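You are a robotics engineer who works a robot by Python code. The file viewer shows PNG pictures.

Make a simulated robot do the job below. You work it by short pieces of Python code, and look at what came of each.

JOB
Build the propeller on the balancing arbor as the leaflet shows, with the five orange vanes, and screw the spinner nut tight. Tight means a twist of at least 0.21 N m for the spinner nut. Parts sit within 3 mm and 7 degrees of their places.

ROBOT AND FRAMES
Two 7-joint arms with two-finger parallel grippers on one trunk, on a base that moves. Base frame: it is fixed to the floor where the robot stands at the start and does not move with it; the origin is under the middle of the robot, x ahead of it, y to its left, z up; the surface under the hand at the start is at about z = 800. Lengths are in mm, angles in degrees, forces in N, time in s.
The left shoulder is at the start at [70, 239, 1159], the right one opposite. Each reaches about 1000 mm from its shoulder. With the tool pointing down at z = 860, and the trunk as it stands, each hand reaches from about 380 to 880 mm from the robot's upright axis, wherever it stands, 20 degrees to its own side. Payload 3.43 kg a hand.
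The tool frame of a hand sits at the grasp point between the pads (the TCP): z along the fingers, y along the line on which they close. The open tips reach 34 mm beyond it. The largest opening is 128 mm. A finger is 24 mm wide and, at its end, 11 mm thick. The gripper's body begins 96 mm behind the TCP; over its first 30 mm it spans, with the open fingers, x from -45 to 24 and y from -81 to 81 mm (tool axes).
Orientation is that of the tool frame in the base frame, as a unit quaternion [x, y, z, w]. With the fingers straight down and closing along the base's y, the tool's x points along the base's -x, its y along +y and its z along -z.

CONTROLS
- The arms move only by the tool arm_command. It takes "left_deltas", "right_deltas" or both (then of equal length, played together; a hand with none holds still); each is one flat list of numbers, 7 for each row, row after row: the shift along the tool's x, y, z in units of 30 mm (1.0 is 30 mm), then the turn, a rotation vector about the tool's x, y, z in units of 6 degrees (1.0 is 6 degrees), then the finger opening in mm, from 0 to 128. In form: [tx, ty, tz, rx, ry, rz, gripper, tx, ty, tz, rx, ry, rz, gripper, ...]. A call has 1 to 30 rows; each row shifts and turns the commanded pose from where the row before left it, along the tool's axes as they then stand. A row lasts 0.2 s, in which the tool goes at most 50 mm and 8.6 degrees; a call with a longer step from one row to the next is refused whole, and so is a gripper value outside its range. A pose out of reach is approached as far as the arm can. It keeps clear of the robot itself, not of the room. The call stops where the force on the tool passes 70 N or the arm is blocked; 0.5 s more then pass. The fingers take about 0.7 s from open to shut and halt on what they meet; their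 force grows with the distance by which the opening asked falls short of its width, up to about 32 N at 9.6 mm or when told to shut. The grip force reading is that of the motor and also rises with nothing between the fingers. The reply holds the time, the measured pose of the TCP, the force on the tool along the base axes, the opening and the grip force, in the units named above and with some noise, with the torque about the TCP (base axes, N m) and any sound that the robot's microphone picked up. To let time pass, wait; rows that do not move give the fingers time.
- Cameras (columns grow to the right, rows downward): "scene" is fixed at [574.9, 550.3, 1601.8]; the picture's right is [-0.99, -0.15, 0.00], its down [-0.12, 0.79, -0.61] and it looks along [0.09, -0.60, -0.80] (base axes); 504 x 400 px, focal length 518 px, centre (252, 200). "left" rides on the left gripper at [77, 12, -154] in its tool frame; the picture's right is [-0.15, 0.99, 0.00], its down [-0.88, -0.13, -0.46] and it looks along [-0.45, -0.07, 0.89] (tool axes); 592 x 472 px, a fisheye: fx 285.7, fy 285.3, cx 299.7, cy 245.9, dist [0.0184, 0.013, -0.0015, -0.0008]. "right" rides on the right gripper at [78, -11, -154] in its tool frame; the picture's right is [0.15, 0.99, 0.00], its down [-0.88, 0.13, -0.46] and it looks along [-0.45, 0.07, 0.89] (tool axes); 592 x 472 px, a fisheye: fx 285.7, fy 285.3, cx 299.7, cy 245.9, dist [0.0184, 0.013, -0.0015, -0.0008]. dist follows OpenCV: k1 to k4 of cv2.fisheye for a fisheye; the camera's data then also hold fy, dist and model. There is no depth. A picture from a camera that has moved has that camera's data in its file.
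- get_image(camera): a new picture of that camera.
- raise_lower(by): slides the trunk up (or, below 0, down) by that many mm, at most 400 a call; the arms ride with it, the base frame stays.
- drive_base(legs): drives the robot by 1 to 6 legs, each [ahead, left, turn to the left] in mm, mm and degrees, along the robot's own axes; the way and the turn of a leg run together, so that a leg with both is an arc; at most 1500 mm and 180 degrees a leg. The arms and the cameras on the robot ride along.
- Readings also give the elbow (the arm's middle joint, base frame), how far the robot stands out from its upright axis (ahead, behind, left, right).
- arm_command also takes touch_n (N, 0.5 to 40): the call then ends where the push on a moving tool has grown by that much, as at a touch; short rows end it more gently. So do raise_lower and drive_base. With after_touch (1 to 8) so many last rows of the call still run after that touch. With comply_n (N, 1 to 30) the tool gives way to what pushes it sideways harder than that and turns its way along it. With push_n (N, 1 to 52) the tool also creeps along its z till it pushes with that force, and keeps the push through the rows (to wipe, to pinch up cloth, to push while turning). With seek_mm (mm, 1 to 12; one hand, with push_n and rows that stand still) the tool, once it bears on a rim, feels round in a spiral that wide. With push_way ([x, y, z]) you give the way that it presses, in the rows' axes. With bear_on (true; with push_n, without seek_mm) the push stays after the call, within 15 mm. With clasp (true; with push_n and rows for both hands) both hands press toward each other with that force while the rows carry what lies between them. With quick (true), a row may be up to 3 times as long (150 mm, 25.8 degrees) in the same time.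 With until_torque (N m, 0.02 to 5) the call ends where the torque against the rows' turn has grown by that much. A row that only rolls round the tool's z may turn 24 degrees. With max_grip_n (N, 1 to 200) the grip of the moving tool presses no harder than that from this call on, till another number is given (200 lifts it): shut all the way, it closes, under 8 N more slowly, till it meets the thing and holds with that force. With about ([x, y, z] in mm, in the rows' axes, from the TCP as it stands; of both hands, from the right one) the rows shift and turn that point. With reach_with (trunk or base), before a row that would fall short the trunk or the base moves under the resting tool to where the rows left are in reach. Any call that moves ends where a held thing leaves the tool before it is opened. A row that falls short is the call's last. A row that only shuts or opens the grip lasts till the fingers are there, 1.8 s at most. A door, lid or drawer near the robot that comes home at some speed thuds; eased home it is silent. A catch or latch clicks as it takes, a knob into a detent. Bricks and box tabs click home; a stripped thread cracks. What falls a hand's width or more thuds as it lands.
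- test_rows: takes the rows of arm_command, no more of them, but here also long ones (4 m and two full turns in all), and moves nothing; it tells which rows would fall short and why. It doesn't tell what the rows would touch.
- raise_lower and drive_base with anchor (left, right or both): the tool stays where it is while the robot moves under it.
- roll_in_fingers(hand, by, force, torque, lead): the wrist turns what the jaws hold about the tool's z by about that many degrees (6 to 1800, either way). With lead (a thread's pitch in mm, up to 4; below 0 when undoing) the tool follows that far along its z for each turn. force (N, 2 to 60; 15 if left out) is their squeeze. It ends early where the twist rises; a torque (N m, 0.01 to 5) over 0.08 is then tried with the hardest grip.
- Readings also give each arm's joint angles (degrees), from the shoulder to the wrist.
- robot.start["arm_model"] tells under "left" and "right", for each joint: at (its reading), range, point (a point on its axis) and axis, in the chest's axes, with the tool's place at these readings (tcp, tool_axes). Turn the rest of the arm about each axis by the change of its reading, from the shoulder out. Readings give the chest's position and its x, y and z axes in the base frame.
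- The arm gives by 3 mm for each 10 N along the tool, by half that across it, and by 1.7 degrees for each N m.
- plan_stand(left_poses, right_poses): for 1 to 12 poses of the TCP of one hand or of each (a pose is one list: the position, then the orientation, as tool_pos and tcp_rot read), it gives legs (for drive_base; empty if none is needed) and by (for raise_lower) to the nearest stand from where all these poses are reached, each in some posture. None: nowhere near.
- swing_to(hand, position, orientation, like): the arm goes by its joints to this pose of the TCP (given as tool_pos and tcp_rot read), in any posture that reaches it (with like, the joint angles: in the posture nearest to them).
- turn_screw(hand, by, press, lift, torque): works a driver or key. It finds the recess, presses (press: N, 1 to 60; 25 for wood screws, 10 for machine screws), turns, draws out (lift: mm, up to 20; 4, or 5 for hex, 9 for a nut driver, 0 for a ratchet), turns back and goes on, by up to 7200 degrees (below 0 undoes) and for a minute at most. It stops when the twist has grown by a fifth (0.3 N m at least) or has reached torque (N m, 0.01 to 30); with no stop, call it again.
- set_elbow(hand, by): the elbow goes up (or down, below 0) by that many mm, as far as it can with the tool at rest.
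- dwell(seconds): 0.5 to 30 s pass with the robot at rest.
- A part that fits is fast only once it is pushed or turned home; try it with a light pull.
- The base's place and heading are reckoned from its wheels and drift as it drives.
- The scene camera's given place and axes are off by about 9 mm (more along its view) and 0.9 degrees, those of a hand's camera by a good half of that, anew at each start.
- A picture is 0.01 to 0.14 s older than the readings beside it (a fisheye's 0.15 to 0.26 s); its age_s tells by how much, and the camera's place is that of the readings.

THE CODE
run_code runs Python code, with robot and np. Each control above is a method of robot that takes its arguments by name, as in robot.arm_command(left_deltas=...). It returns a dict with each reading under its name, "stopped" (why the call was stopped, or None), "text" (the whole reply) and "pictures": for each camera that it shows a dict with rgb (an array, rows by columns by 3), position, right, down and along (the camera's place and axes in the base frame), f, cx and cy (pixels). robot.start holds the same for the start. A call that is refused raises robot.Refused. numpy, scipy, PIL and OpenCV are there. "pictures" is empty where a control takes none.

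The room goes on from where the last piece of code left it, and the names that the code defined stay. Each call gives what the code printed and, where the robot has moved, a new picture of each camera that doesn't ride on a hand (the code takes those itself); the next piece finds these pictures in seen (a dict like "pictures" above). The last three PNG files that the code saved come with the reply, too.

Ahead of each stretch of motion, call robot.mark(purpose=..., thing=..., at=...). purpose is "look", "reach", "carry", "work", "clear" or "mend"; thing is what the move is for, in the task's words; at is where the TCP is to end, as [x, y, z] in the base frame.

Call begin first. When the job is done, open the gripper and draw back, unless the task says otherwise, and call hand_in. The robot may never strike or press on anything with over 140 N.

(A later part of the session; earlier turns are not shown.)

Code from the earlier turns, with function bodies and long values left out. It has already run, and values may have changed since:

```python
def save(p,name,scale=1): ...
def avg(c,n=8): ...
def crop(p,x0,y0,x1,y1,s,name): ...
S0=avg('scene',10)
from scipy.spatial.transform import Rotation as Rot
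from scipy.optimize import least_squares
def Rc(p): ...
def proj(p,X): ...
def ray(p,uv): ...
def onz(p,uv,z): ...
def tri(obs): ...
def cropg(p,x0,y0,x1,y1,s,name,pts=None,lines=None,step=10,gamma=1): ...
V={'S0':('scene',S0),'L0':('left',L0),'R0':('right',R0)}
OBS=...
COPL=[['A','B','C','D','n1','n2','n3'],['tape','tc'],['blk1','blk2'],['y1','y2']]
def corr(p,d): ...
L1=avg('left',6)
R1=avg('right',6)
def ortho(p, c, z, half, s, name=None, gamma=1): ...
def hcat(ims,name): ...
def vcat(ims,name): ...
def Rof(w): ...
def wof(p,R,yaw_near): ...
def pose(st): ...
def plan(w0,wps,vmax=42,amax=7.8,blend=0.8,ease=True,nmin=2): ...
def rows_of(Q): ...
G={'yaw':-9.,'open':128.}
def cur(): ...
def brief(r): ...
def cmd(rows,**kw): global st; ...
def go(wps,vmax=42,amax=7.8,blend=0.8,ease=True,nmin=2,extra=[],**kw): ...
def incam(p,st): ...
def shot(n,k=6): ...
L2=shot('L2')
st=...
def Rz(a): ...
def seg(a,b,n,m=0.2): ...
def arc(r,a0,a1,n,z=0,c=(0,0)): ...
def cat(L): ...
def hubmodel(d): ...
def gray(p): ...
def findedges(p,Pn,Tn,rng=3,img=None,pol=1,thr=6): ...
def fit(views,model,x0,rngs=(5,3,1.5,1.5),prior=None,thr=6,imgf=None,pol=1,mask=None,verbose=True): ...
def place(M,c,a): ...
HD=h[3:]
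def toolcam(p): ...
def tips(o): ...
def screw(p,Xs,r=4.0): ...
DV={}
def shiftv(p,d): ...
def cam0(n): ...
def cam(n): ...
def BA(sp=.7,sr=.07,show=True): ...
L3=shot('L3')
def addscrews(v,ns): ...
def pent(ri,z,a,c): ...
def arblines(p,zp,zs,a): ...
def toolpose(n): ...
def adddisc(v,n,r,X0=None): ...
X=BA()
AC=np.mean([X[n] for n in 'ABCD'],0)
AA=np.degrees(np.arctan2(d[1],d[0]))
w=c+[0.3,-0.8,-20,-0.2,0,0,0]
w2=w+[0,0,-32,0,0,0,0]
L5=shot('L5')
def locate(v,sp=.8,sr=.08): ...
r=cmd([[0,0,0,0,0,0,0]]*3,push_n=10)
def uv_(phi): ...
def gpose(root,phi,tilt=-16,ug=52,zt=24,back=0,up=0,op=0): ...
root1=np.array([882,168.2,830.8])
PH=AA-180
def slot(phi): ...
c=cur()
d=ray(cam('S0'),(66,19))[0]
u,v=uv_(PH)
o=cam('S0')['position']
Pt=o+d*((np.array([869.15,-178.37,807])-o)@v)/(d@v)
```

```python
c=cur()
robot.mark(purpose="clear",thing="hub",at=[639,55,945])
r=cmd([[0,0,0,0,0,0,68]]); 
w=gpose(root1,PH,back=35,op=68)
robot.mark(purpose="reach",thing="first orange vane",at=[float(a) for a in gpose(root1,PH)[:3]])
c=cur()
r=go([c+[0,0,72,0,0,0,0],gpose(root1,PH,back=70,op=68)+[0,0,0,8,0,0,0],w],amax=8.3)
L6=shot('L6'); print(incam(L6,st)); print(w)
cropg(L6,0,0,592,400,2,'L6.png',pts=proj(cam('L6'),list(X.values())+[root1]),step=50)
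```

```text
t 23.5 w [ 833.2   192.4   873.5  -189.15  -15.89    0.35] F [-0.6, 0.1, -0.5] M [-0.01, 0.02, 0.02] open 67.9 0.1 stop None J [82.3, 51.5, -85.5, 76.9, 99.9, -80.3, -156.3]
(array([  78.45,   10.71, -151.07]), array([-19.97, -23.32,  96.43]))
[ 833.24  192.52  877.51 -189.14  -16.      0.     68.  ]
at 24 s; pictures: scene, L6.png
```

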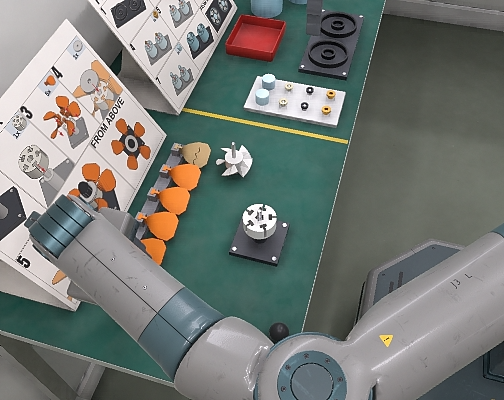

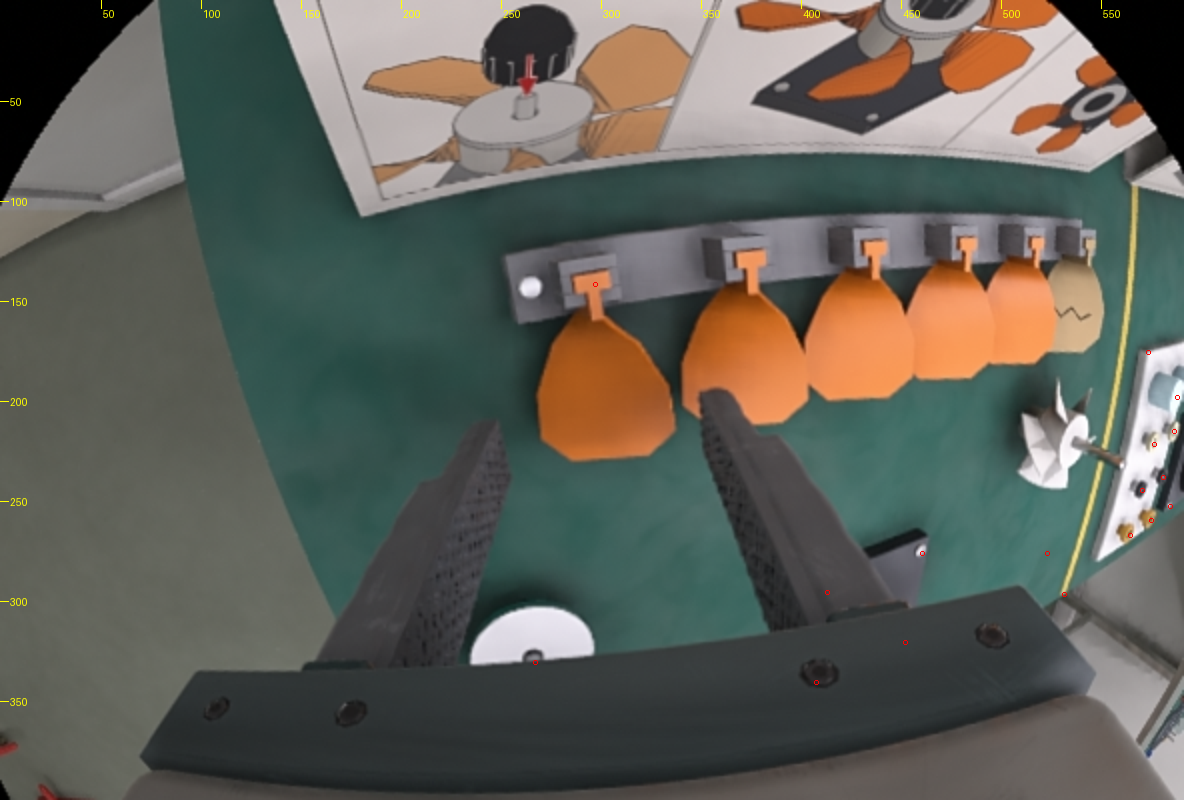

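```python
S1=avg('scene',8); V['S1']=('scene',S1); R2=avg('right',8); V['R2']=('right',R2); DV['R2']=DV['R1'].copy()
cropg(L6,245,110,410,235,9,'a.png')
cropg(L6,395,100,555,205,9,'b.png')
hcat([cropg(L6,272,120,317,170,16,None,step=5),cropg(L6,348,110,393,160,16,None,step=5)],'c.png')
```

```text
at 24 s; pictures: a.png, b.png, c.png
```

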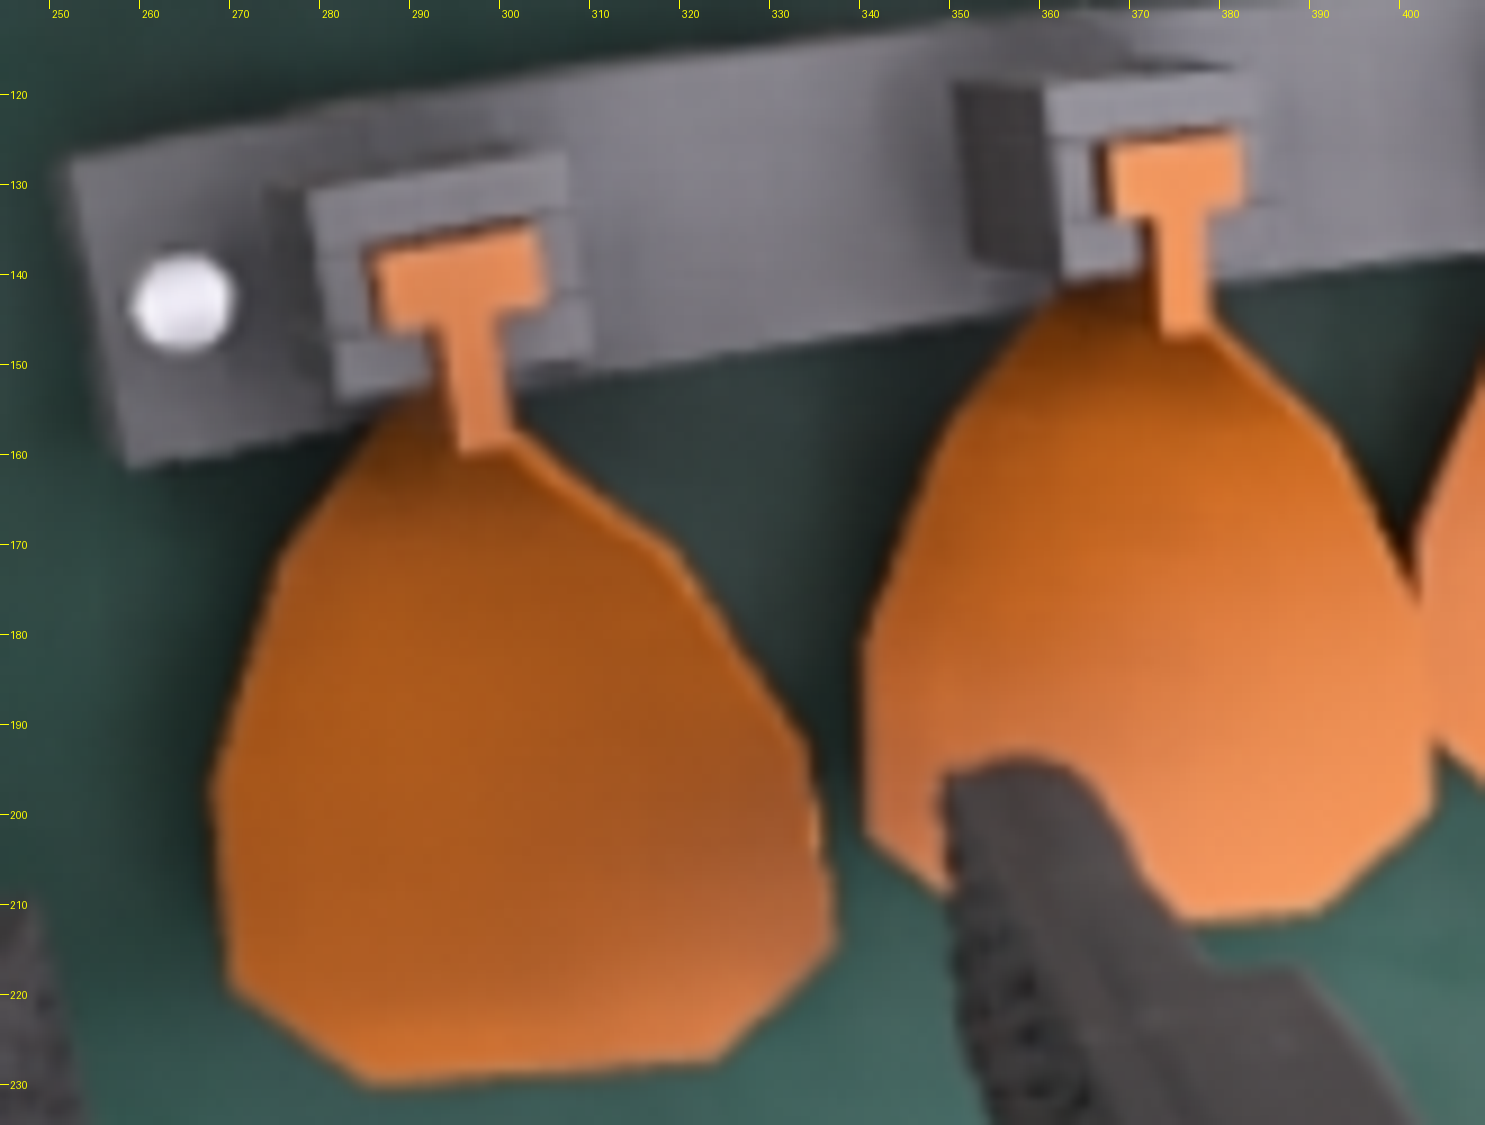

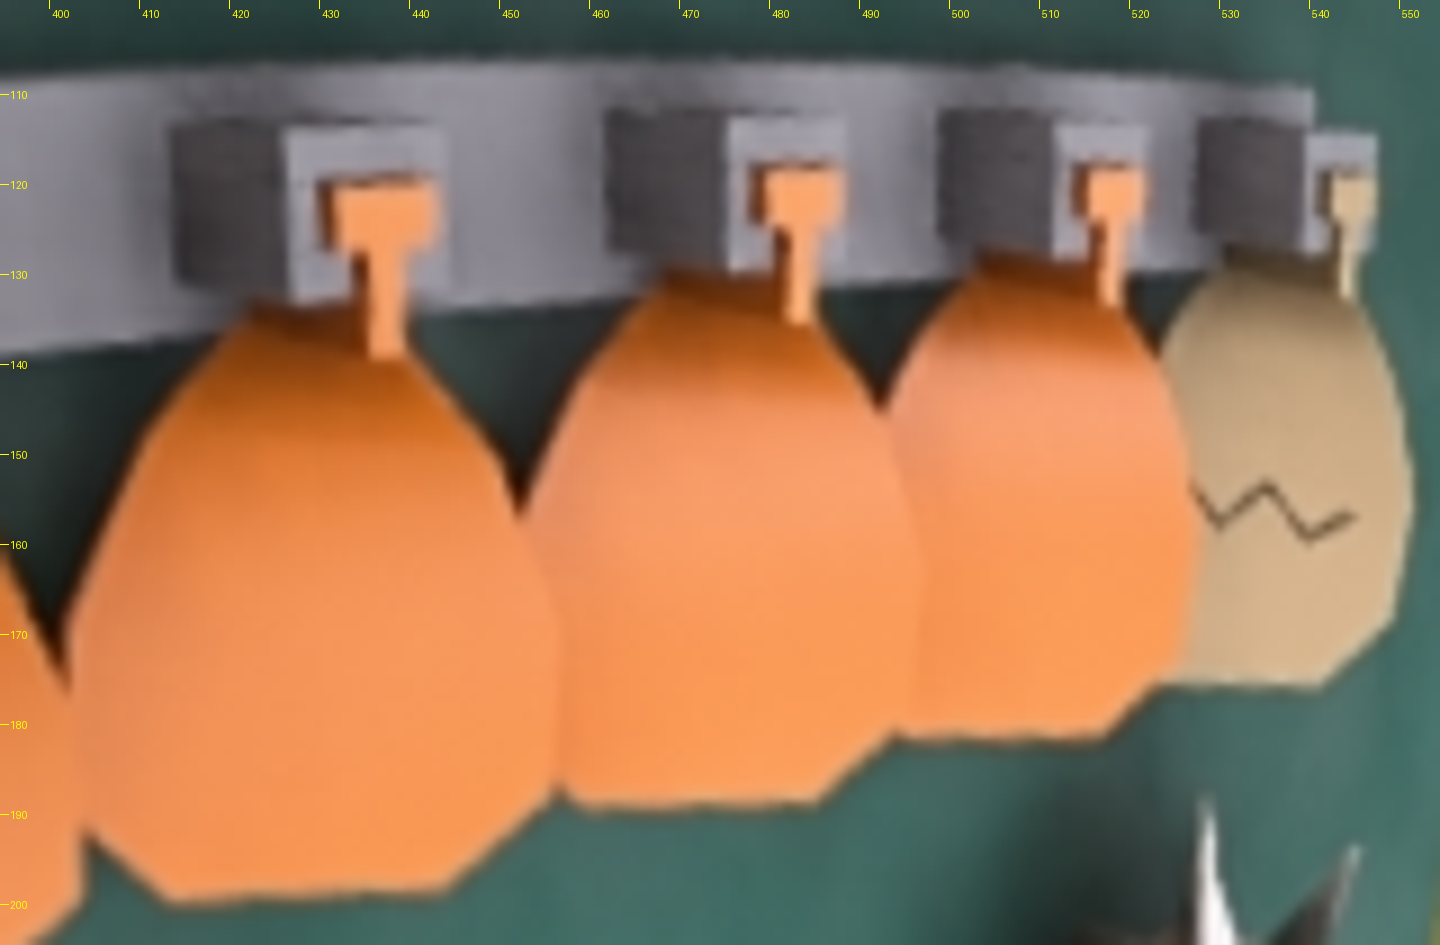

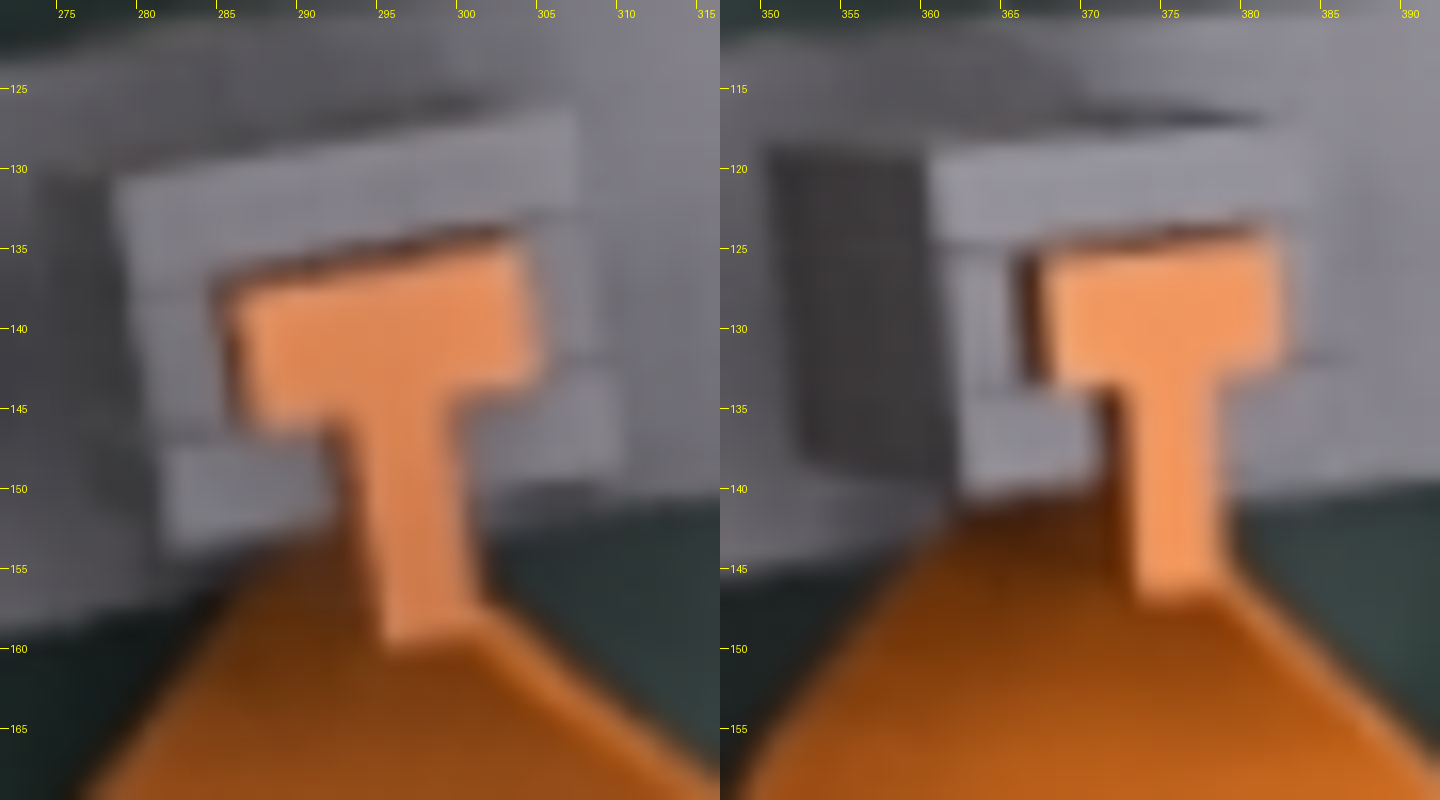

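```python
def red(p): return p['f32'][...,0]
def tmodel(d,z=0):
    a,b,nw,nl=d
    return cat([seg((-a,b,z),(-a,-b,z),9,.15),seg((-a,-b,z),(a,-b,z),4,.25),seg((a,-b,z),(a,-nw,z),2,.4),seg((a,-nw,z),(nl,-nw,z),6),seg((nl,-nw,z),(nl,nw,z),2,.35),seg((nl-1,nw,z),(a,nw,z),6),seg((a,nw,z),(a,b,z),2,.4),seg((a,b,z),(-a,b,z),4,.25)])
TD=np.array([3,6,2,12.5])
u,v=uv_(PH)
Tuv={'L6':[(295.4,140.3),(375.2,129),(437.3,123.3),(483.8,121.2),(518.5,121)]}
for i in range(5):
    r0=root1-v*59.7*i
    for vn in ['S0','L1','L6']+(['R1'] if i<2 else []):
        x0=onz(cam(vn),Tuv[vn][i],r0[2])[0] if vn in Tuv else r0
        x=fit([cam(vn)],lambda x:place(tmodel(TD),(x[0],x[1],r0[2]),PH),x0[:2],rngs=(2,1.5,1.5),imgf=lambda p:p['f32'][...,0]-.6*p['f32'][...,2],verbose=False)
        OBS.setdefault(f'T{i+1}',{})[vn]=tuple(proj(cam(vn),[*x,r0[2]])[0]); print(i,vn,x)
COPL.append([f'T{i+1}' for i in range(5)])
OBS['rs']={'L6':(264.7,143.1),'S0':(109.7,286.3),'L1':(384.1,264.7)}
OBS['lf1']={'S0':(75,311),'L1':(411,277),'L6':(179.5,107.5)}
addscrews('L6','A')
x=fit([cam('L6')],lambda x:arc(29.15,-85,70,40,X['plate'][2],x),X['plate'][:2]); OBS['plate']['L6']=tuple(proj(cam('L6'),[*x,X['plate'][2]])[0])
OBS['tape']['L6']=(532.3,296.5)
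hcat([cropg(L6,165,90,200,125,12,None,step=5),cropg(L6,515,280,550,315,12,None,step=5),cropg(L1,395,260,430,295,12,None,step=5),cropg(S0,58,293,93,328,12,None,step=5)],'a.png')
X=BA()
```

```text
0 S0 [882.07 168.26]
0 L1 [883.69 168.56]
0 L6 [883.01 169.09]
0 R1 [885.94 170.78]
1 S0 [872.66 108.9 ]
1 L1 [874.1  110.29]
1 L6 [873.54 109.9 ]
1 R1 [876.47 111.61]
2 S0 [863.17  49.74]
2 L1 [864.79  50.54]
2 L6 [864.04  50.93]
3 S0 [853.82  -9.15]
3 L1 [856.38  -9.97]
3 L6 [854.61  -8.18]
4 S0 [844.25 -68.83]
4 L1 [847.21 -69.55]
4 L6 [845.1  -67.42]
L6 A [460.14 274.91] [675.45  14.62   3.95]
fit [735.13 243.36] n 40 med 0.108
scene [  1.43   3.22 -10.39  -0.75  -0.29   1.57]
left [-0.26  2.17  7.11 -0.45 -0.13 -0.31]
right [-2.93  1.76 -0.94  0.22  0.3   0.36]
S0 [-0.04  0.08  0.02  0.01 -0.01 -0.01]
L0 [-0.42 -0.02  0.35 -0.03  0.01 -0.08]
R0 [ 0.07  0.18 -0.1   0.06  0.    0.08]
L1 [ 0.84 -1.08 -0.86  0.04 -0.03 -0.07]
R1 [-0.02 -0.32  0.17 -0.04  0.02 -0.1 ]
L2 [-0.07 -0.32 -0.44  0.01  0.    0.11]
L3 [-0.41  0.09  1.   -0.05 -0.01 -0.02]
L4 [ 0.37  0.81 -0.83  0.05 -0.    0.09]
L5 [-0.13  0.06 -0.69 -0.01  0.02  0.  ]
L5b [-0.06  0.4   0.18  0.02 -0.    0.05]
L6 [-0.03  0.    1.68  0.04 -0.01 -0.04]
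tip [-0.11  0.24  0.06] cost 83.9737818314718
A [672.5   12.95 809.69] max res 0.34
B [599.41  24.56 809.9 ] max res 0.19
C [683.88  86.03 809.76] max res 0.63
D [611.22  97.92 809.8 ] max res 0.31
hub [ 606.43 -117.85  820.5 ] max res 0.25
plate [732.57 243.66 815.48] max res 0.25
n1 [ 501.58 -413.97  809.89] max res 0.16
n2 [ 599.96 -429.32  809.82] max res 0.36
n3 [ 563.65 -659.63  809.78] max res 0.18
blk1 [ 577.42 -338.33  819.03] max res 0.14
blk2 [ 585.52 -286.84  819.01] max res 0.07
br1 [ 625.05 -347.35  818.15] max res 0.04
br2 [ 632.63 -293.07  820.05] max res 0.13
y1 [ 529.98 -330.26  821.41] max res 0.17
y2 [ 538.25 -279.02  821.4 ] max res 0.05
wc [ 720.03 -279.03  806.4 ] max res 0.2
tape [ 487.46 -210.2   797.23] max res 0.5
tc [573.8  355.46 797.14] max res 0.21
b1 [ 671.98 -352.93  831.72] max res 0.06
b2 [ 680.11 -301.8   831.64] max res 0.27
T1 [882.63 168.87 831.35] max res 0.41
T2 [873.12 109.74 831.44] max res 0.4
T3 [863.56  50.69 831.44] max res 0.05
T4 [854.19  -8.64 831.43] max res 0.57
T5 [844.67 -67.92 831.45] max res 0.7
rs [885.22 186.08 807.04] max res 0.7
lf1 [933.03 234.5  800.54] max res 0.44
at 24 s; pictures: a.png
```

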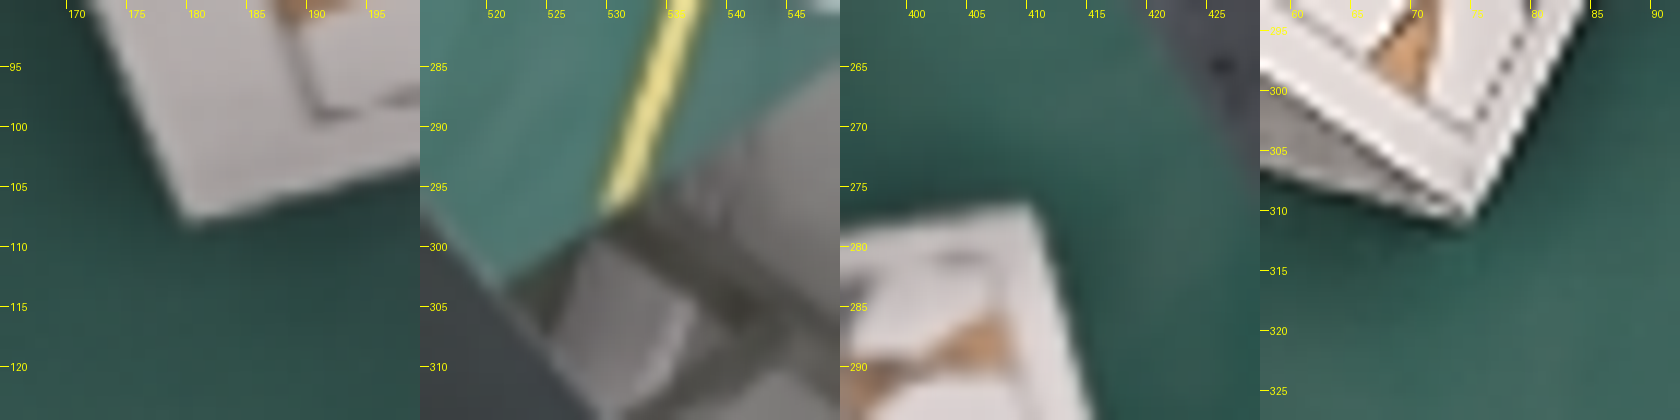

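```python
AC=np.mean([X[n] for n in 'ABCD'],0); d=X['T1']-X['T5']; PH=np.degrees(np.arctan2(d[1],d[0]))-270; print(AC,PH)
def org(p): return p['f32'][...,0]-.6*p['f32'][...,2]
def stations(B):
    # B: 4x(u,halfchord,pitch), zc, y0, slope z, thickness
    S=np.reshape(B[:12],(4,3)); out={}
    for sg in (1,-1):
        for f in (1,-1):
            b=np.radians(S[:,2]); t=B[15]/2*f
            out[sg,f]=np.stack([S[:,0],B[13]+sg*S[:,1]*np.cos(b)-t*np.sin(b),B[12]+B[14]*(S[:,0]-52)+sg*S[:,1]*np.sin(b)+t*np.cos(b)],1)
    return out
def blademodel(B,campos,which=range(7),n=7):
    o=stations(B); ring=[(-1,0),(-1,1),(-1,2),(-1,3),(1,3),(1,2),(1,1),(1,0)]; L=[]
    for k in which:
        (s0,i0),(s1,i1)=ring[k],ring[k+1]
        a,b=o[s0,1][i0],o[s1,1][i1]; a2,b2=o[s0,-1][i0],o[s1,-1][i1]
        nrm=np.cross(b-a,campos-a)
        if nrm@((a2+b2)/2-a)>0: a,b=a2,b2
        L.append(seg(a,b,n,.15))
    return cat(L)
B0=np.array([25,20,40, 43,27,27, 60,26,21, 70,15,18, -10.5,0,0,2.0])
items=[('L6',0,range(7)),('L6',1,[0,1,4,6]),('L6',2,[0,2,3,4]),('L6',3,[3,4]),('L6',4,[3])]+[('S0',i,[0,1,2,3,4,6]) for i in range(5)]+[('L1',i,range(7)) for i in range(5)]
def vfit(x,rngs=(3,2,1.5,1.5)):
    def M(x,it):
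        vn,i,wh=it; o=X[f'T{i+1}']+{'L6':np.zeros(3),'S0':x[16:19],'L1':x[19:22]}[vn]
        cp=Rz(PH).T@(cam(vn)['position']-o)
        return place(cat([blademodel(x[:16],cp,wh)]+([tmodel(x[22:26])] if vn=='L6' else [])),o,PH)
    C={vn:cam(vn) for vn in ['L6','S0','L1']}; I={vn:red(C[vn]) for vn in C}
    for rng in rngs:
        E=[findedges(C[it[0]],*M(x,it),rng,I[it[0]]) for it in items]
        def f(x): return np.concatenate([((proj(C[it[0]],M(x,it)[0])-q)*n).sum(1)[ok] for it,(q,n,ok) in zip(items,E)]+[x[16:22]/3,[(x[15]-2)*.5]])
        s=least_squares(f,x,loss='cauchy',f_scale=.3,max_nfev=25); x=s.x
    print(np.median(np.abs(s.fun))); return x,M
xv,M=vfit(np.r_[B0,np.zeros(6),TD]); print(xv[:12].reshape(4,3),xv[12:16],xv[14]*57.3,xv[16:22],xv[22:])
BD=xv[:16]
cropg(L6,245,110,530,235,5,'a.png',pts=np.concatenate([proj(cam('L6'),M(xv,it)[0]) for it in items[:5]]))
o=stations(BD)
for th in [0,8,12,16,20,24]:
    e=np.array([0,np.cos(np.radians(th)),np.sin(np.radians(th))]); nn=np.array([0,-e[2],e[1]])
    print(th,np.maximum(o[1,1]@e,o[1,-1]@e)-np.minimum(o[-1,1]@e,o[-1,-1]@e),(o[1,1]-o[-1,1])@nn)
print(o[-1,-1],o[1,1])
```

```text
[641.75  55.37 809.79] -189.1075419118132
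0.10689438269906648
[[15.06 13.51 50.36]
 [40.28 25.36 30.52]
 [58.71 26.35 24.28]
 [68.87 15.17 20.38]] [-11.58  -0.12  -0.01   2.02] -0.6161534840155112 [-0.51  0.44  0.57 -0.94  0.16 -0.27] [ 2.88  6.11  2.18 13.02]
0 [18.79 44.71 48.87 29.15] [20.81 25.75 21.68 10.57]
8 [21.33 47.62 51.16 30.07] [18.21 19.42 14.78  6.51]
12 [22.44 48.73 51.93 30.32] [16.77 16.1  11.21  4.43]
16 [23.45 49.6  52.45 30.41] [15.26 12.71  7.59  2.32]
20 [24.34 50.23 52.71 30.36] [13.66  9.26  3.94  0.2 ]
24 [25.11 50.61 52.71 30.41] [12.    5.75  0.26 -1.91]
[[ 15.06  -7.97 -22.24]
 [ 40.28 -21.46 -25.2 ]
 [ 58.71 -23.73 -23.41]
 [ 68.87 -14.   -17.99]] [[15.06  7.72 -0.14]
 [40.28 21.21  2.29]
 [58.71 23.48  0.1 ]
 [68.87 13.75 -5.53]]
at 24 s; pictures: a.png
```

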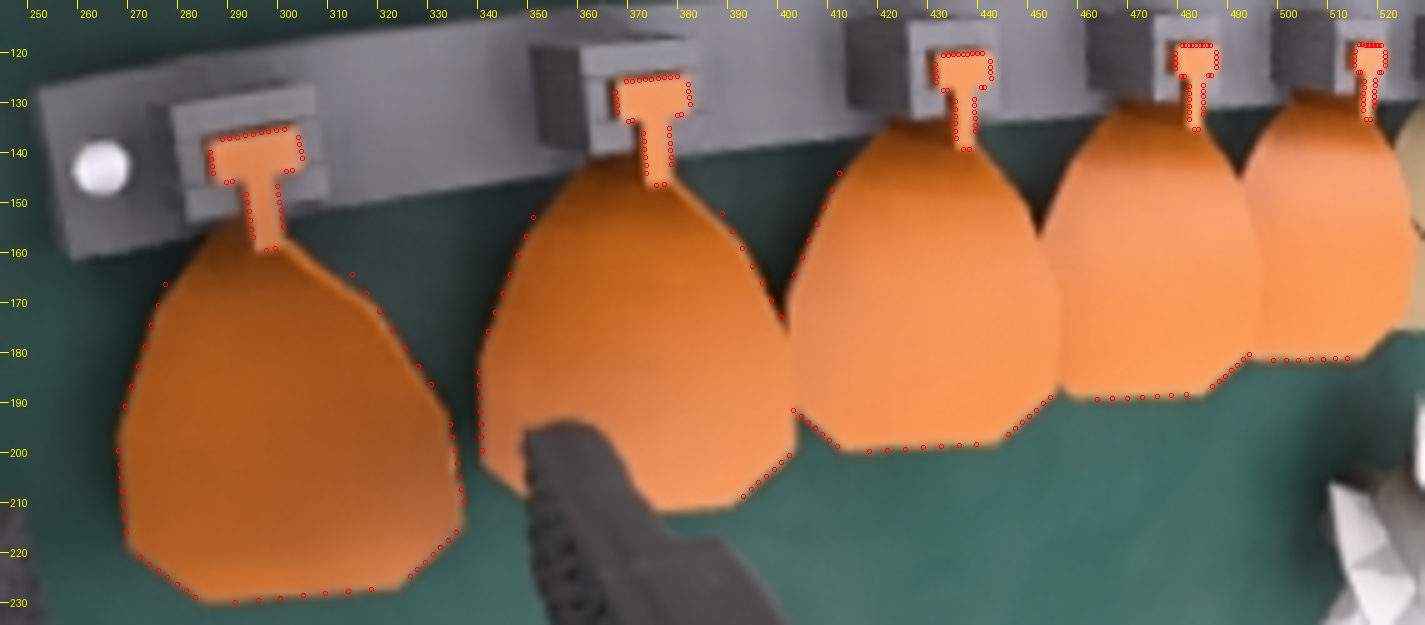

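```python
TD=xv[22:26].copy()
BD[0:3]=[22.5,16.6,41.5]
o=stations(xv[:16]); a=(o[1,1]+o[1,-1])/2; t=(22.5-a[0,0])/(a[1,0]-a[0,0]); q=a[0]+(a[1]-a[0])*t-[0,BD[13],BD[12]+BD[14]*(22.5-52)]; BD[1]=np.hypot(q[1],q[2]); BD[2]=np.degrees(np.arctan2(q[2],q[1])); print(BD)
TILT=-23
def gpose(root,phi,tilt=TILT,ug=43,zt=25,back=0,up=0,op=0):
    u,v=uv_(phi); w=np.array([0,0,0,phi,tilt,0,op],float); w[:3]=np.array(root)+u*ug+[0,0,-11.5+up]-Rof(w)[:,2]*(zt+back); return w
c=cur()
for phi in [44.9,-27.1,-99.1,-171.1,-243.1]:
    Q=plan(c,[gpose(X['T1'],PH),gpose(slot(phi),phi,up=60),gpose(slot(phi),phi)],vmax=80,amax=15,ease=False,blend=0.01)
    print(phi,len(Q),robot.test_rows(left_deltas=[float(x) for r in rows_of(Q) for x in r])['text'])
def truew(n):
    t,R=toolpose(n); return np.r_[wof(t,R,G['yaw']),G['open']]
def gofrom(w0,wps,vmax=42,amax=7.8,blend=0.8,ease=True,nmin=2,extra=[],**kw):
    Q=plan(w0,wps,vmax,amax,blend,ease,nmin); rows=rows_of(Q)+list(extra)
    for i in range(0,len(rows),30):
        r=cmd(rows[i:i+30],**kw); G['yaw']=Q[min(i+30,len(Q)-1)][3]
        if r['stopped']: break
    brief(r); return r
print(truew('L6'),cur(),gpose(X['T1'],PH))
robot.mark(purpose="reach",thing="first orange vane",at=[float(a) for a in gpose(X['T1'],PH)[:3]])
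r=gofrom(truew('L6'),[gpose(X['T1'],PH,back=18,op=62),gpose(X['T1'],PH,back=1.5,op=62)],vmax=14)
L7=shot('L7'); DV['L7']=DV['L6'].copy()
def vanefit(p,o,ang,wh=range(7),free=(0,1,2),verbose=True,rngs=(4,3,1.5,1.5),useT=True,sig=None):
    # x: dx,dy,dz (vane axes), roll(u), pitch(y; + = tip down), yaw
    R0=Rz(ang) if np.isscalar(ang) else ang
    def full(x): y=np.zeros(6); y[list(free)]=x; return y
    def PR(x):
        y=full(x); return o+R0@y[:3],R0@Rot.from_rotvec(np.radians(y[3:])).as_matrix()
    m=cat([blademodel(BD,R0.T@(p['position']-o),wh)]+([tmodel(TD)] if useT else []))
    def M(x):
        t,R=PR(x); return m[0]@R.T+t,m[1]@R.T
    x=fit([p],M,np.zeros(len(free)),rngs=rngs,imgf=red,verbose=verbose,prior=None if sig is None else (lambda x:.15*x/np.array(sig)))
    return *PR(x),proj(p,M(x)[0])
t1,R1_,pts=vanefit(cam('L7'),X['T1'],PH,wh=[0,2,3,4,6])
t2,_,pts2=vanefit(cam('L7'),X['T3'],PH,wh=[0,3,4])
print(truew('L7'),gpose(t1,PH))
cropg(L7,200,90,520,330,4,'a.png',pts=np.r_[pts,pts2])
```

```text
[ 22.5   16.6   41.5   40.28  25.36  30.52  58.71  26.35  24.28  68.87  15.17  20.38 -11.58  -0.12  -0.01   2.02]
44.9 18 every row is in reach
-27.1 14 every row is in reach
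-99.1 9 every row is in reach
-171.1 7 every row is in reach
-243.1 6 left hand would fall short: row 5 (row 5: joint 6, 7 at its end (1 is at the shoulder); short by 28.0 mm and 2.0 degrees; another posture of the arm reaches the last pose; with reach_with the robot looks for a place from which the rows are in reach)
[ 834.56  193.05  872.34 -189.28  -15.83    0.38   68.  ] [ 833.2   192.4   873.5  -189.15  -15.89    0.35   68.  ] [ 841.72  185.32  842.86 -189.11  -23.      0.      0.  ]
t 24.8 w [ 841.2   185.4   847.9  -189.01  -22.67    0.17] F [0.3, 1.8, 4.3] M [0.23, -0.01, -0.02] open 62.4 0.1 stop None J [77.8, 50.4, -82.7, 71.3, 104.8, -77.8, -162.6]
fit [1.81 1.8  0.06] n 70 med 0.129
fit [ 1.48  2.4  -0.21] n 56 med 0.147
[ 840.34  186.52  847.88 -189.2   -22.67    0.18   62.  ] [ 839.64  183.83  842.92 -189.11  -23.      0.      0.  ]
at 25 s; pictures: scene, a.png
```

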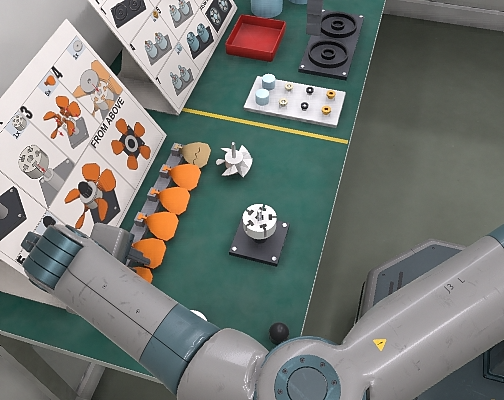

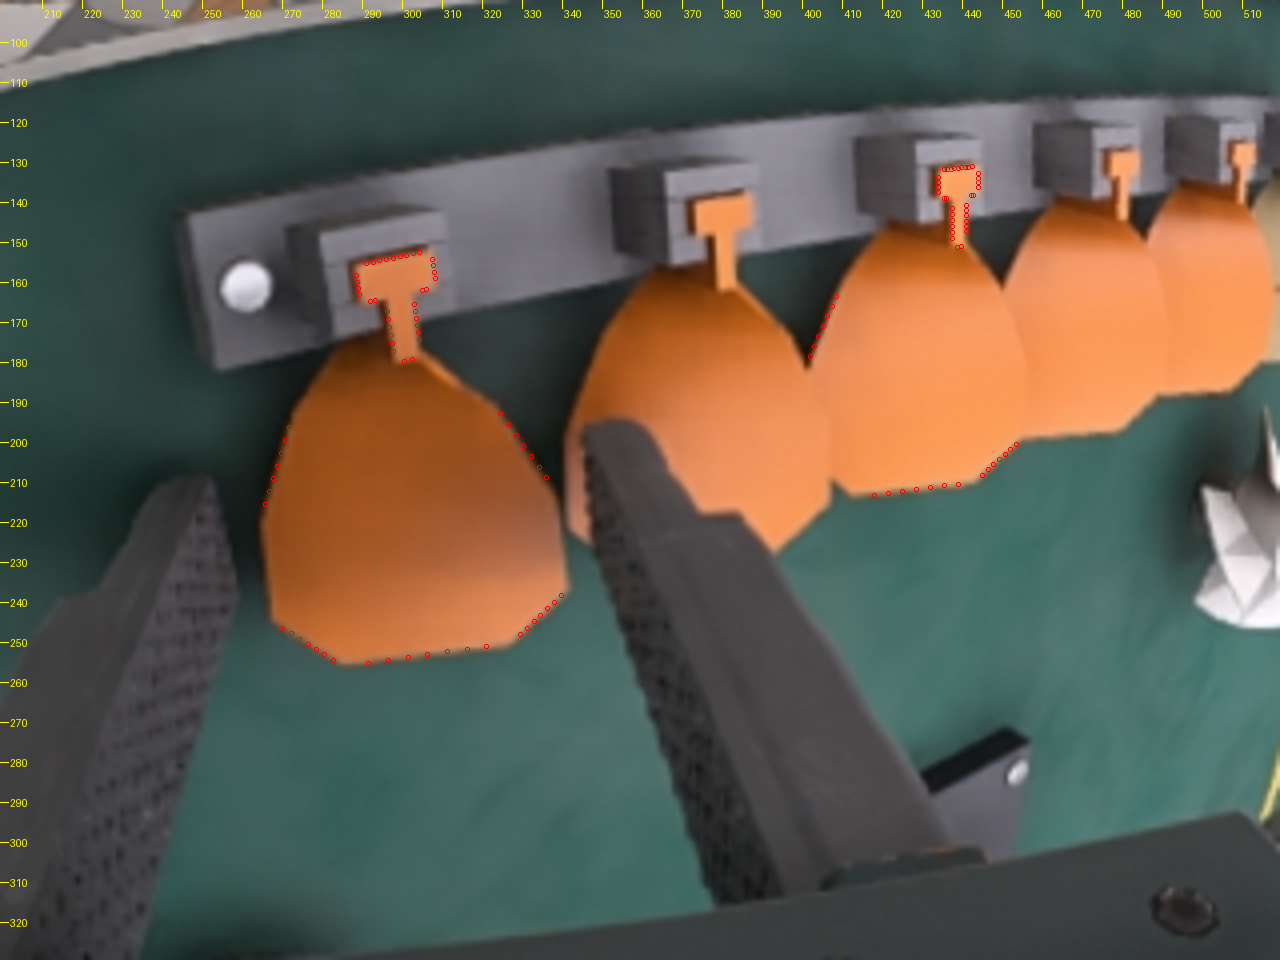

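```python
for i,uv in enumerate([(298.3,158.3),(380,143),(438,135),(480,130.5),(509.5,128.5)]):
    r0=X[f'T{i+1}']; x0=onz(cam('L7'),uv,r0[2])[0]
    x=fit([cam('L7')],lambda x:place(tmodel(TD),(x[0],x[1],r0[2]),PH),x0[:2],rngs=(2,1.5,1.5),imgf=org,verbose=False)
    OBS[f'T{i+1}']['L7']=tuple(proj(cam('L7'),[*x,r0[2]])[0])
OBS['rs']['L7']=(260.9,161.1); addscrews('L7','A'); locate('L7'); print(truew('L7'))
def rk(p): return X['T1']+np.array(p)@Rz(PH).T
def rkinv(P): return (P-X['T1'])@Rz(PH)
print(rkinv(tri([(cam('L7'),(253,181.5)),(cam('L6'),(258.5,161.5)),(cam('S0'),(113.5,291.2)),(cam('L1'),(388,259.7))])[0]))
print(rkinv(tri([(cam('L7'),(245,142.5)),(cam('L6'),(252,127.3)),(cam('S0'),(100,287.8)),(cam('L1'),(388.3,271.8))])[0]))
a=hcat([cropg(L7,235,132,295,192,12,None,step=5,gamma=.55),cropg(S0,92,268,128,304,20,None,step=5,gamma=.6)],None)
b=hcat([cropg(R1,368,285,404,321,20,None,step=5,gamma=.6),cropg(L3,455,150,515,280,5,None,step=5,gamma=.55),cropg(L2,435,140,495,250,6,None,step=5,gamma=.55)],None)
vcat([a,b],'a.png')
```

```text
L7 A [454.04 282.65] [671.45  10.96   4.05]
L7 [ 2.19  1.72  1.68  0.   -0.02 -0.2 ] 19.633439165009687
[ 842.47  188.36  847.9  -189.36  -22.7     0.19   62.  ]
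[ 11.97 -24.72 -22.  ]
[-13.69 -25.09 -21.94]
at 25 s; pictures: a.png
```

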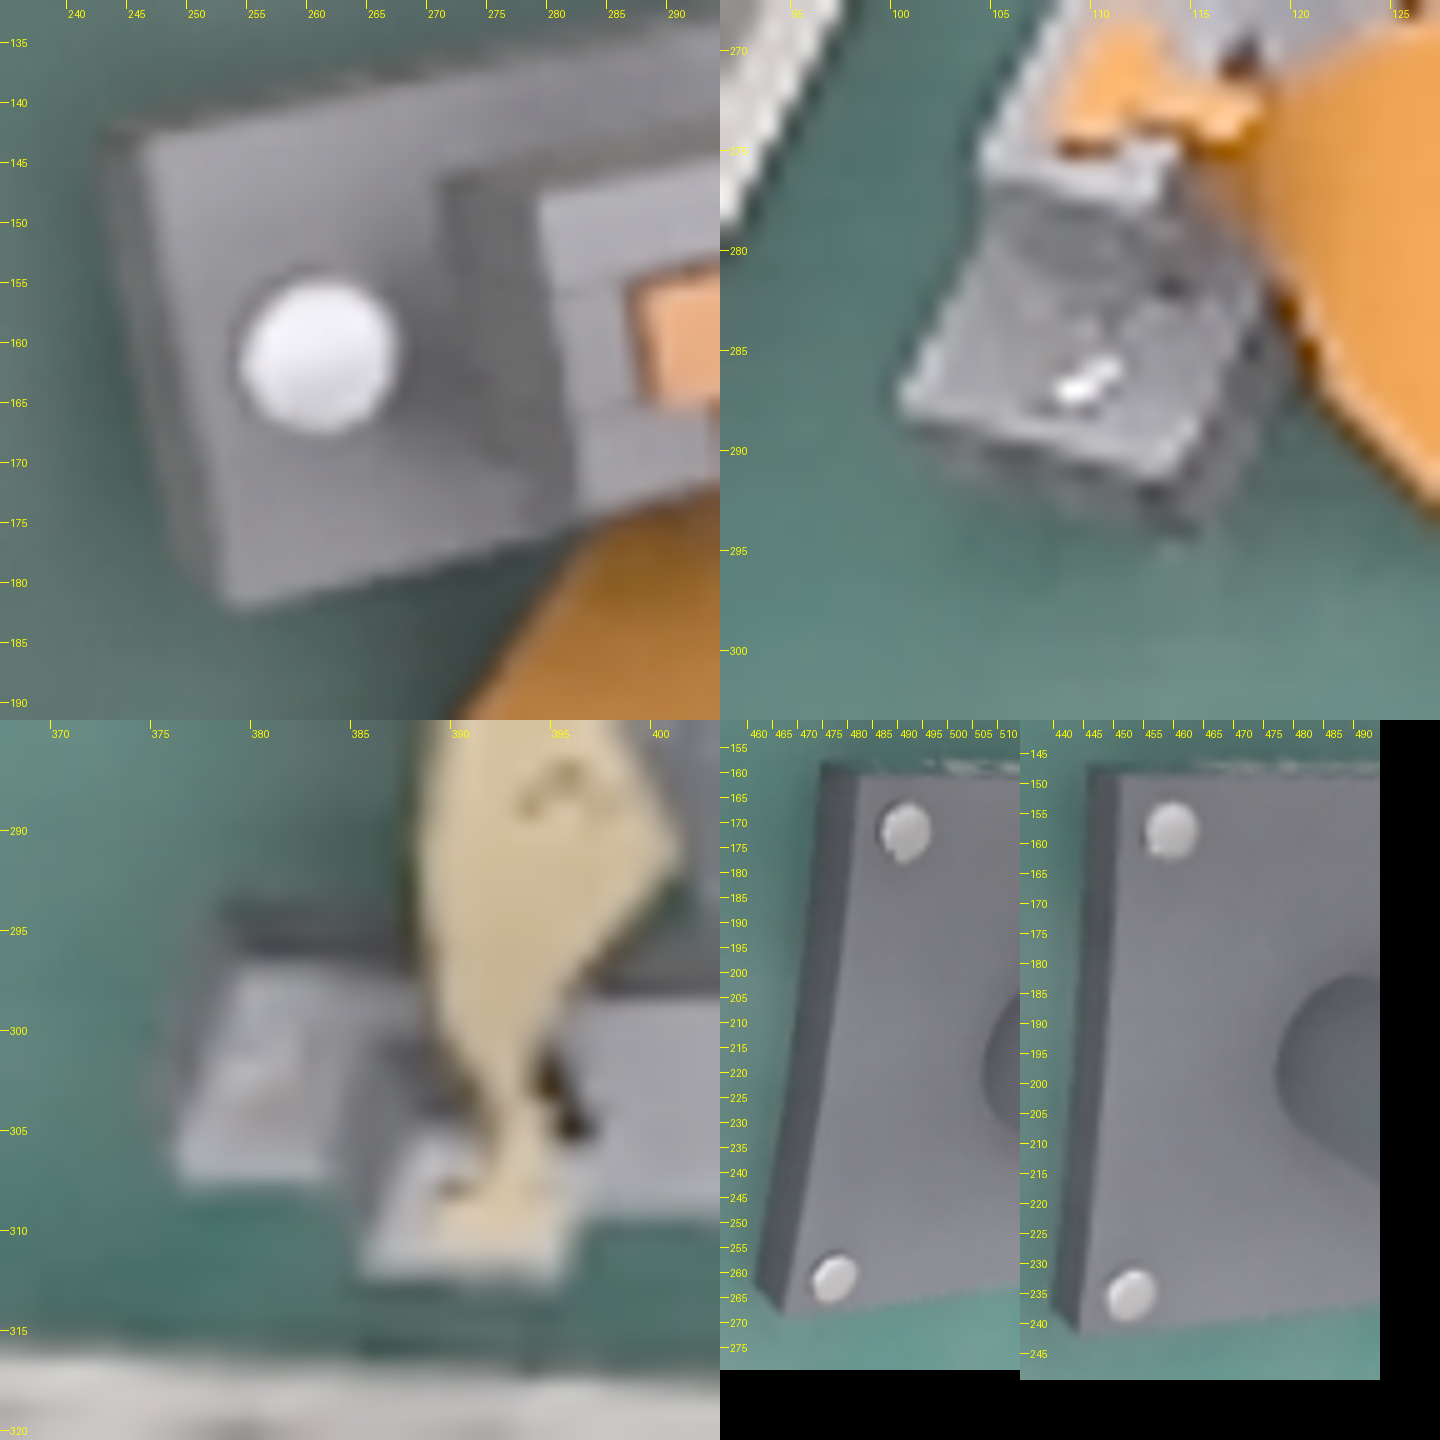

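```python
TILT=-18
def gpose(root,phi,tilt=TILT,ug=43.5,zt=26.2,back=0,up=0,op=0):
    u,v=uv_(phi); w=np.array([0,0,0,phi,tilt,0,op],float); w[:3]=np.array(root)+u*ug+[0,0,-11.5+up]-Rof(w)[:,2]*(zt+back); return w
hh=fit([cam('L4')],lambda x:place(hubmodel(HD),x[:3],x[3]),[AC[0],AC[1],921,45]); t,R=toolpose('L4'); print('hub in tool',R.T@(hh[:3]-t))
w0=truew('L7'); w0[2]-=1.5
g=gpose(X['T1'],PH,op=55.5); print(w0,g)
r=gofrom(w0,[g],vmax=3,amax=2.5,extra=[[0,0,0,0,0,0,55.5]]*2)
def racklocate(n,idx,prev):
    DV[n]=DV[prev].copy()
    for it in range(2):
        for i in idx:
            r0=X[f'T{i}']
            x=fit([cam(n)],lambda x:place(tmodel(TD),(x[0],x[1],r0[2]),PH),r0[:2],rngs=(4,2,1.5,1.5),imgf=org,verbose=False)
            OBS[f'T{i}'][n]=tuple(proj(cam(n),[*x,r0[2]])[0])
        locate(n,sp=2)
def intool(n,t,Rv):
    p,R=toolpose(n); return R.T@(t-p),R.T@Rv
L8=shot('L8'); racklocate('L8',[1,2,3,4,5],'L7')
t1,R1_,pts=vanefit(cam('L8'),X['T1'],PH,wh=[0,2,3,4,6])
print(truew('L8'),gpose(t1,PH),intool('L8',t1+R1_@[50,0,-11.5],R1_)[0])
cropg(L8,200,90,520,330,4,'a.png',pts=pts)
```

```text
fit [641.7   56.22 919.4   45.08] n 208 med 0.134
hub in tool [-2.33  0.17 15.68]
[ 842.47  188.36  846.4  -189.36  -22.7     0.19   62.  ] [ 840.96  183.75  844.77 -189.11  -18.      0.     55.5 ]
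t 26.2 w [ 840.2   180.9   844.8  -188.48  -18.02   -0.28] F [0.9, 2.6, 2.4] M [0.21, -0.05, 0.04] open 55.6 1.7 stop None J [79.1, 49.5, -84.4, 73.3, 100.7, -78.3, -158.1]
L8 [ 0.95  0.99 -0.86 -0.01 -0.   -0.13] 2.465131524576633
L8 [ 0.96  0.99 -0.89 -0.01 -0.   -0.13] 2.5163174309385847
fit [ 0.29  0.29 -0.69] n 68 med 0.171
[ 841.4   182.68  843.68 -188.58  -18.18   -0.33   55.5 ] [ 840.63  183.51  844.08 -189.11  -18.      0.      0.  ] [-7.31 -0.69 25.63]
at 26 s; pictures: scene, a.png
```

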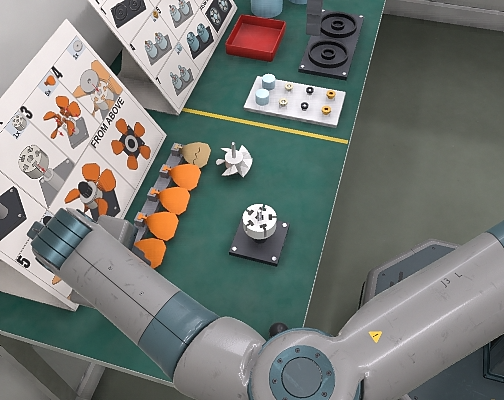

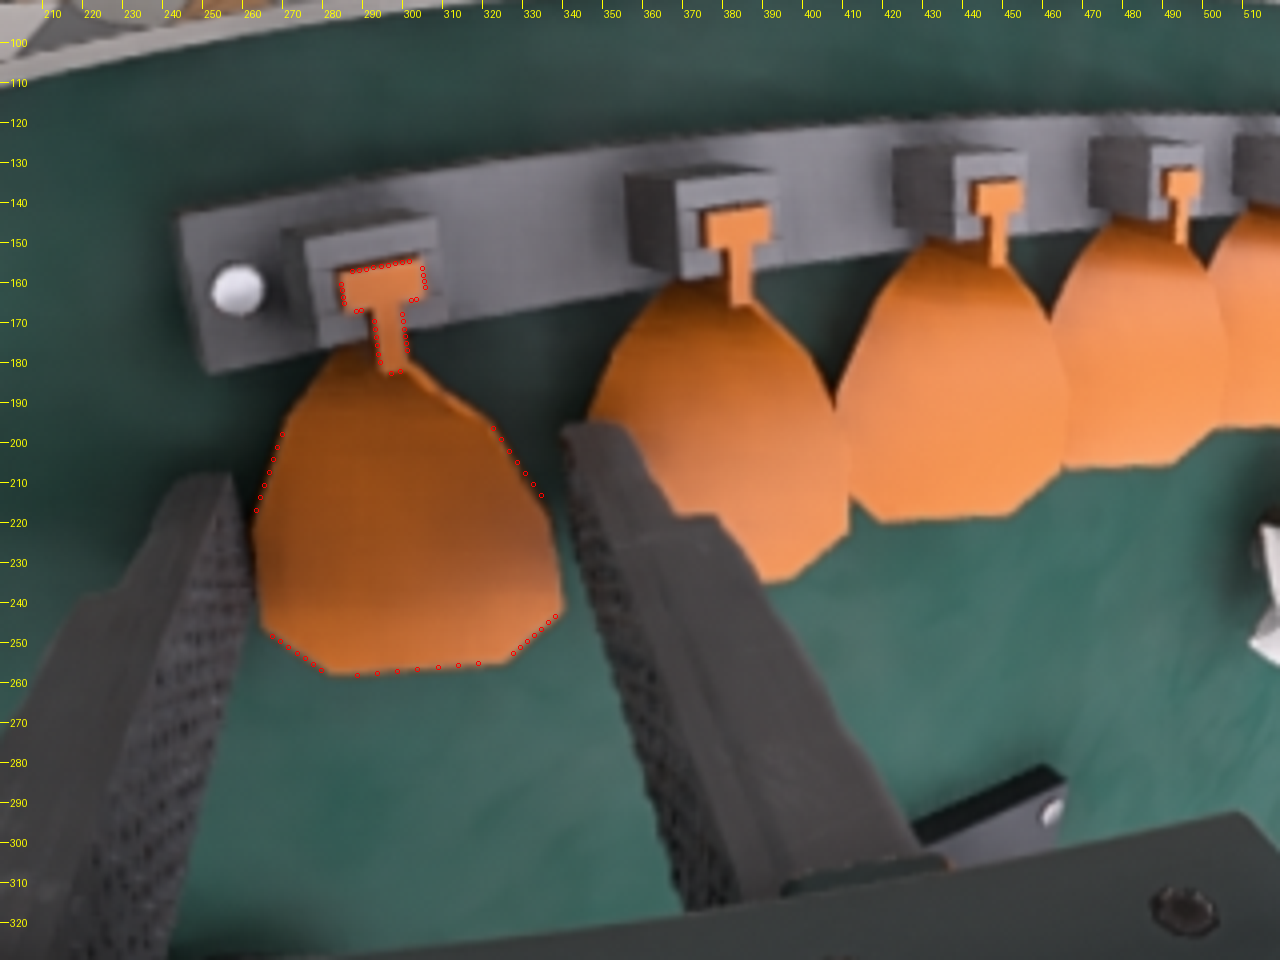

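```python
w0=truew('L8'); w=w0.copy(); w[:3]+=Rof(w0)[:,1]*-1.0; w[3]-=0.45; w[6]=55.5
r=gofrom(w0,[w],nmin=1,ease=False,extra=[[0,0,0,0,0,0,0]]*4)
L9=shot('L9'); racklocate('L9',[2,3,4,5],'L8')
t1,R1_,pts=vanefit(cam('L9'),X['T1'],PH,wh=[0,2,3,4,6],free=range(6),sig=[3,3,3,3,3,3])
t1,R1_,pts=vanefit(cam('L8'),X['T1'],PH,wh=[0,2,3,4,6],free=range(6),sig=[3,3,3,3,3,3])
t1,R1_,pts=vanefit(cam('L9'),X['T1'],PH,wh=[0,2,3,4,6],free=(0,1,2,5))
print(truew('L9'),intool('L9',t1+R1_@[50,0,-11.5],R1_)[0]); print([ (k,v) for k,v in r.items() if 'mean' in k])
cropg(L9,200,90,520,330,4,'a.png',pts=pts)
```

```text
t 27.5 w [ 841.1   180.8   844.3  -188.82  -18.01   -0.11] F [1.5, 2.4, 1.3] M [0.06, -0.04, 0.07] open 49.4 31.6 stop None J [79.0, 49.5, -84.3, 73.4, 100.6, -78.3, -158.4]
L9 [ 0.36  1.15 -0.84 -0.01 -0.   -0.05] 0.8638986833838265
L9 [ 0.36  1.16 -0.84 -0.01 -0.   -0.05] 0.8622696623913266
fit [ 0.24  0.27 -0.    1.99  0.45  0.4 ] n 73 med 0.091
fit [ 0.29  0.31 -0.83  1.39 -0.12 -0.46] n 76 med 0.088
fit [ 0.35  0.37 -0.6   1.23] n 66 med 0.176
[ 841.14  182.54  842.84 -188.96  -18.09   -0.16    0.  ] [-7.16  0.61 25.04]
[('left_mean force', [1.46, 2.47, 2.05]), ('right_mean force', [0.01, 0.05, 0.07])]
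at 28 s; pictures: scene, a.png
```

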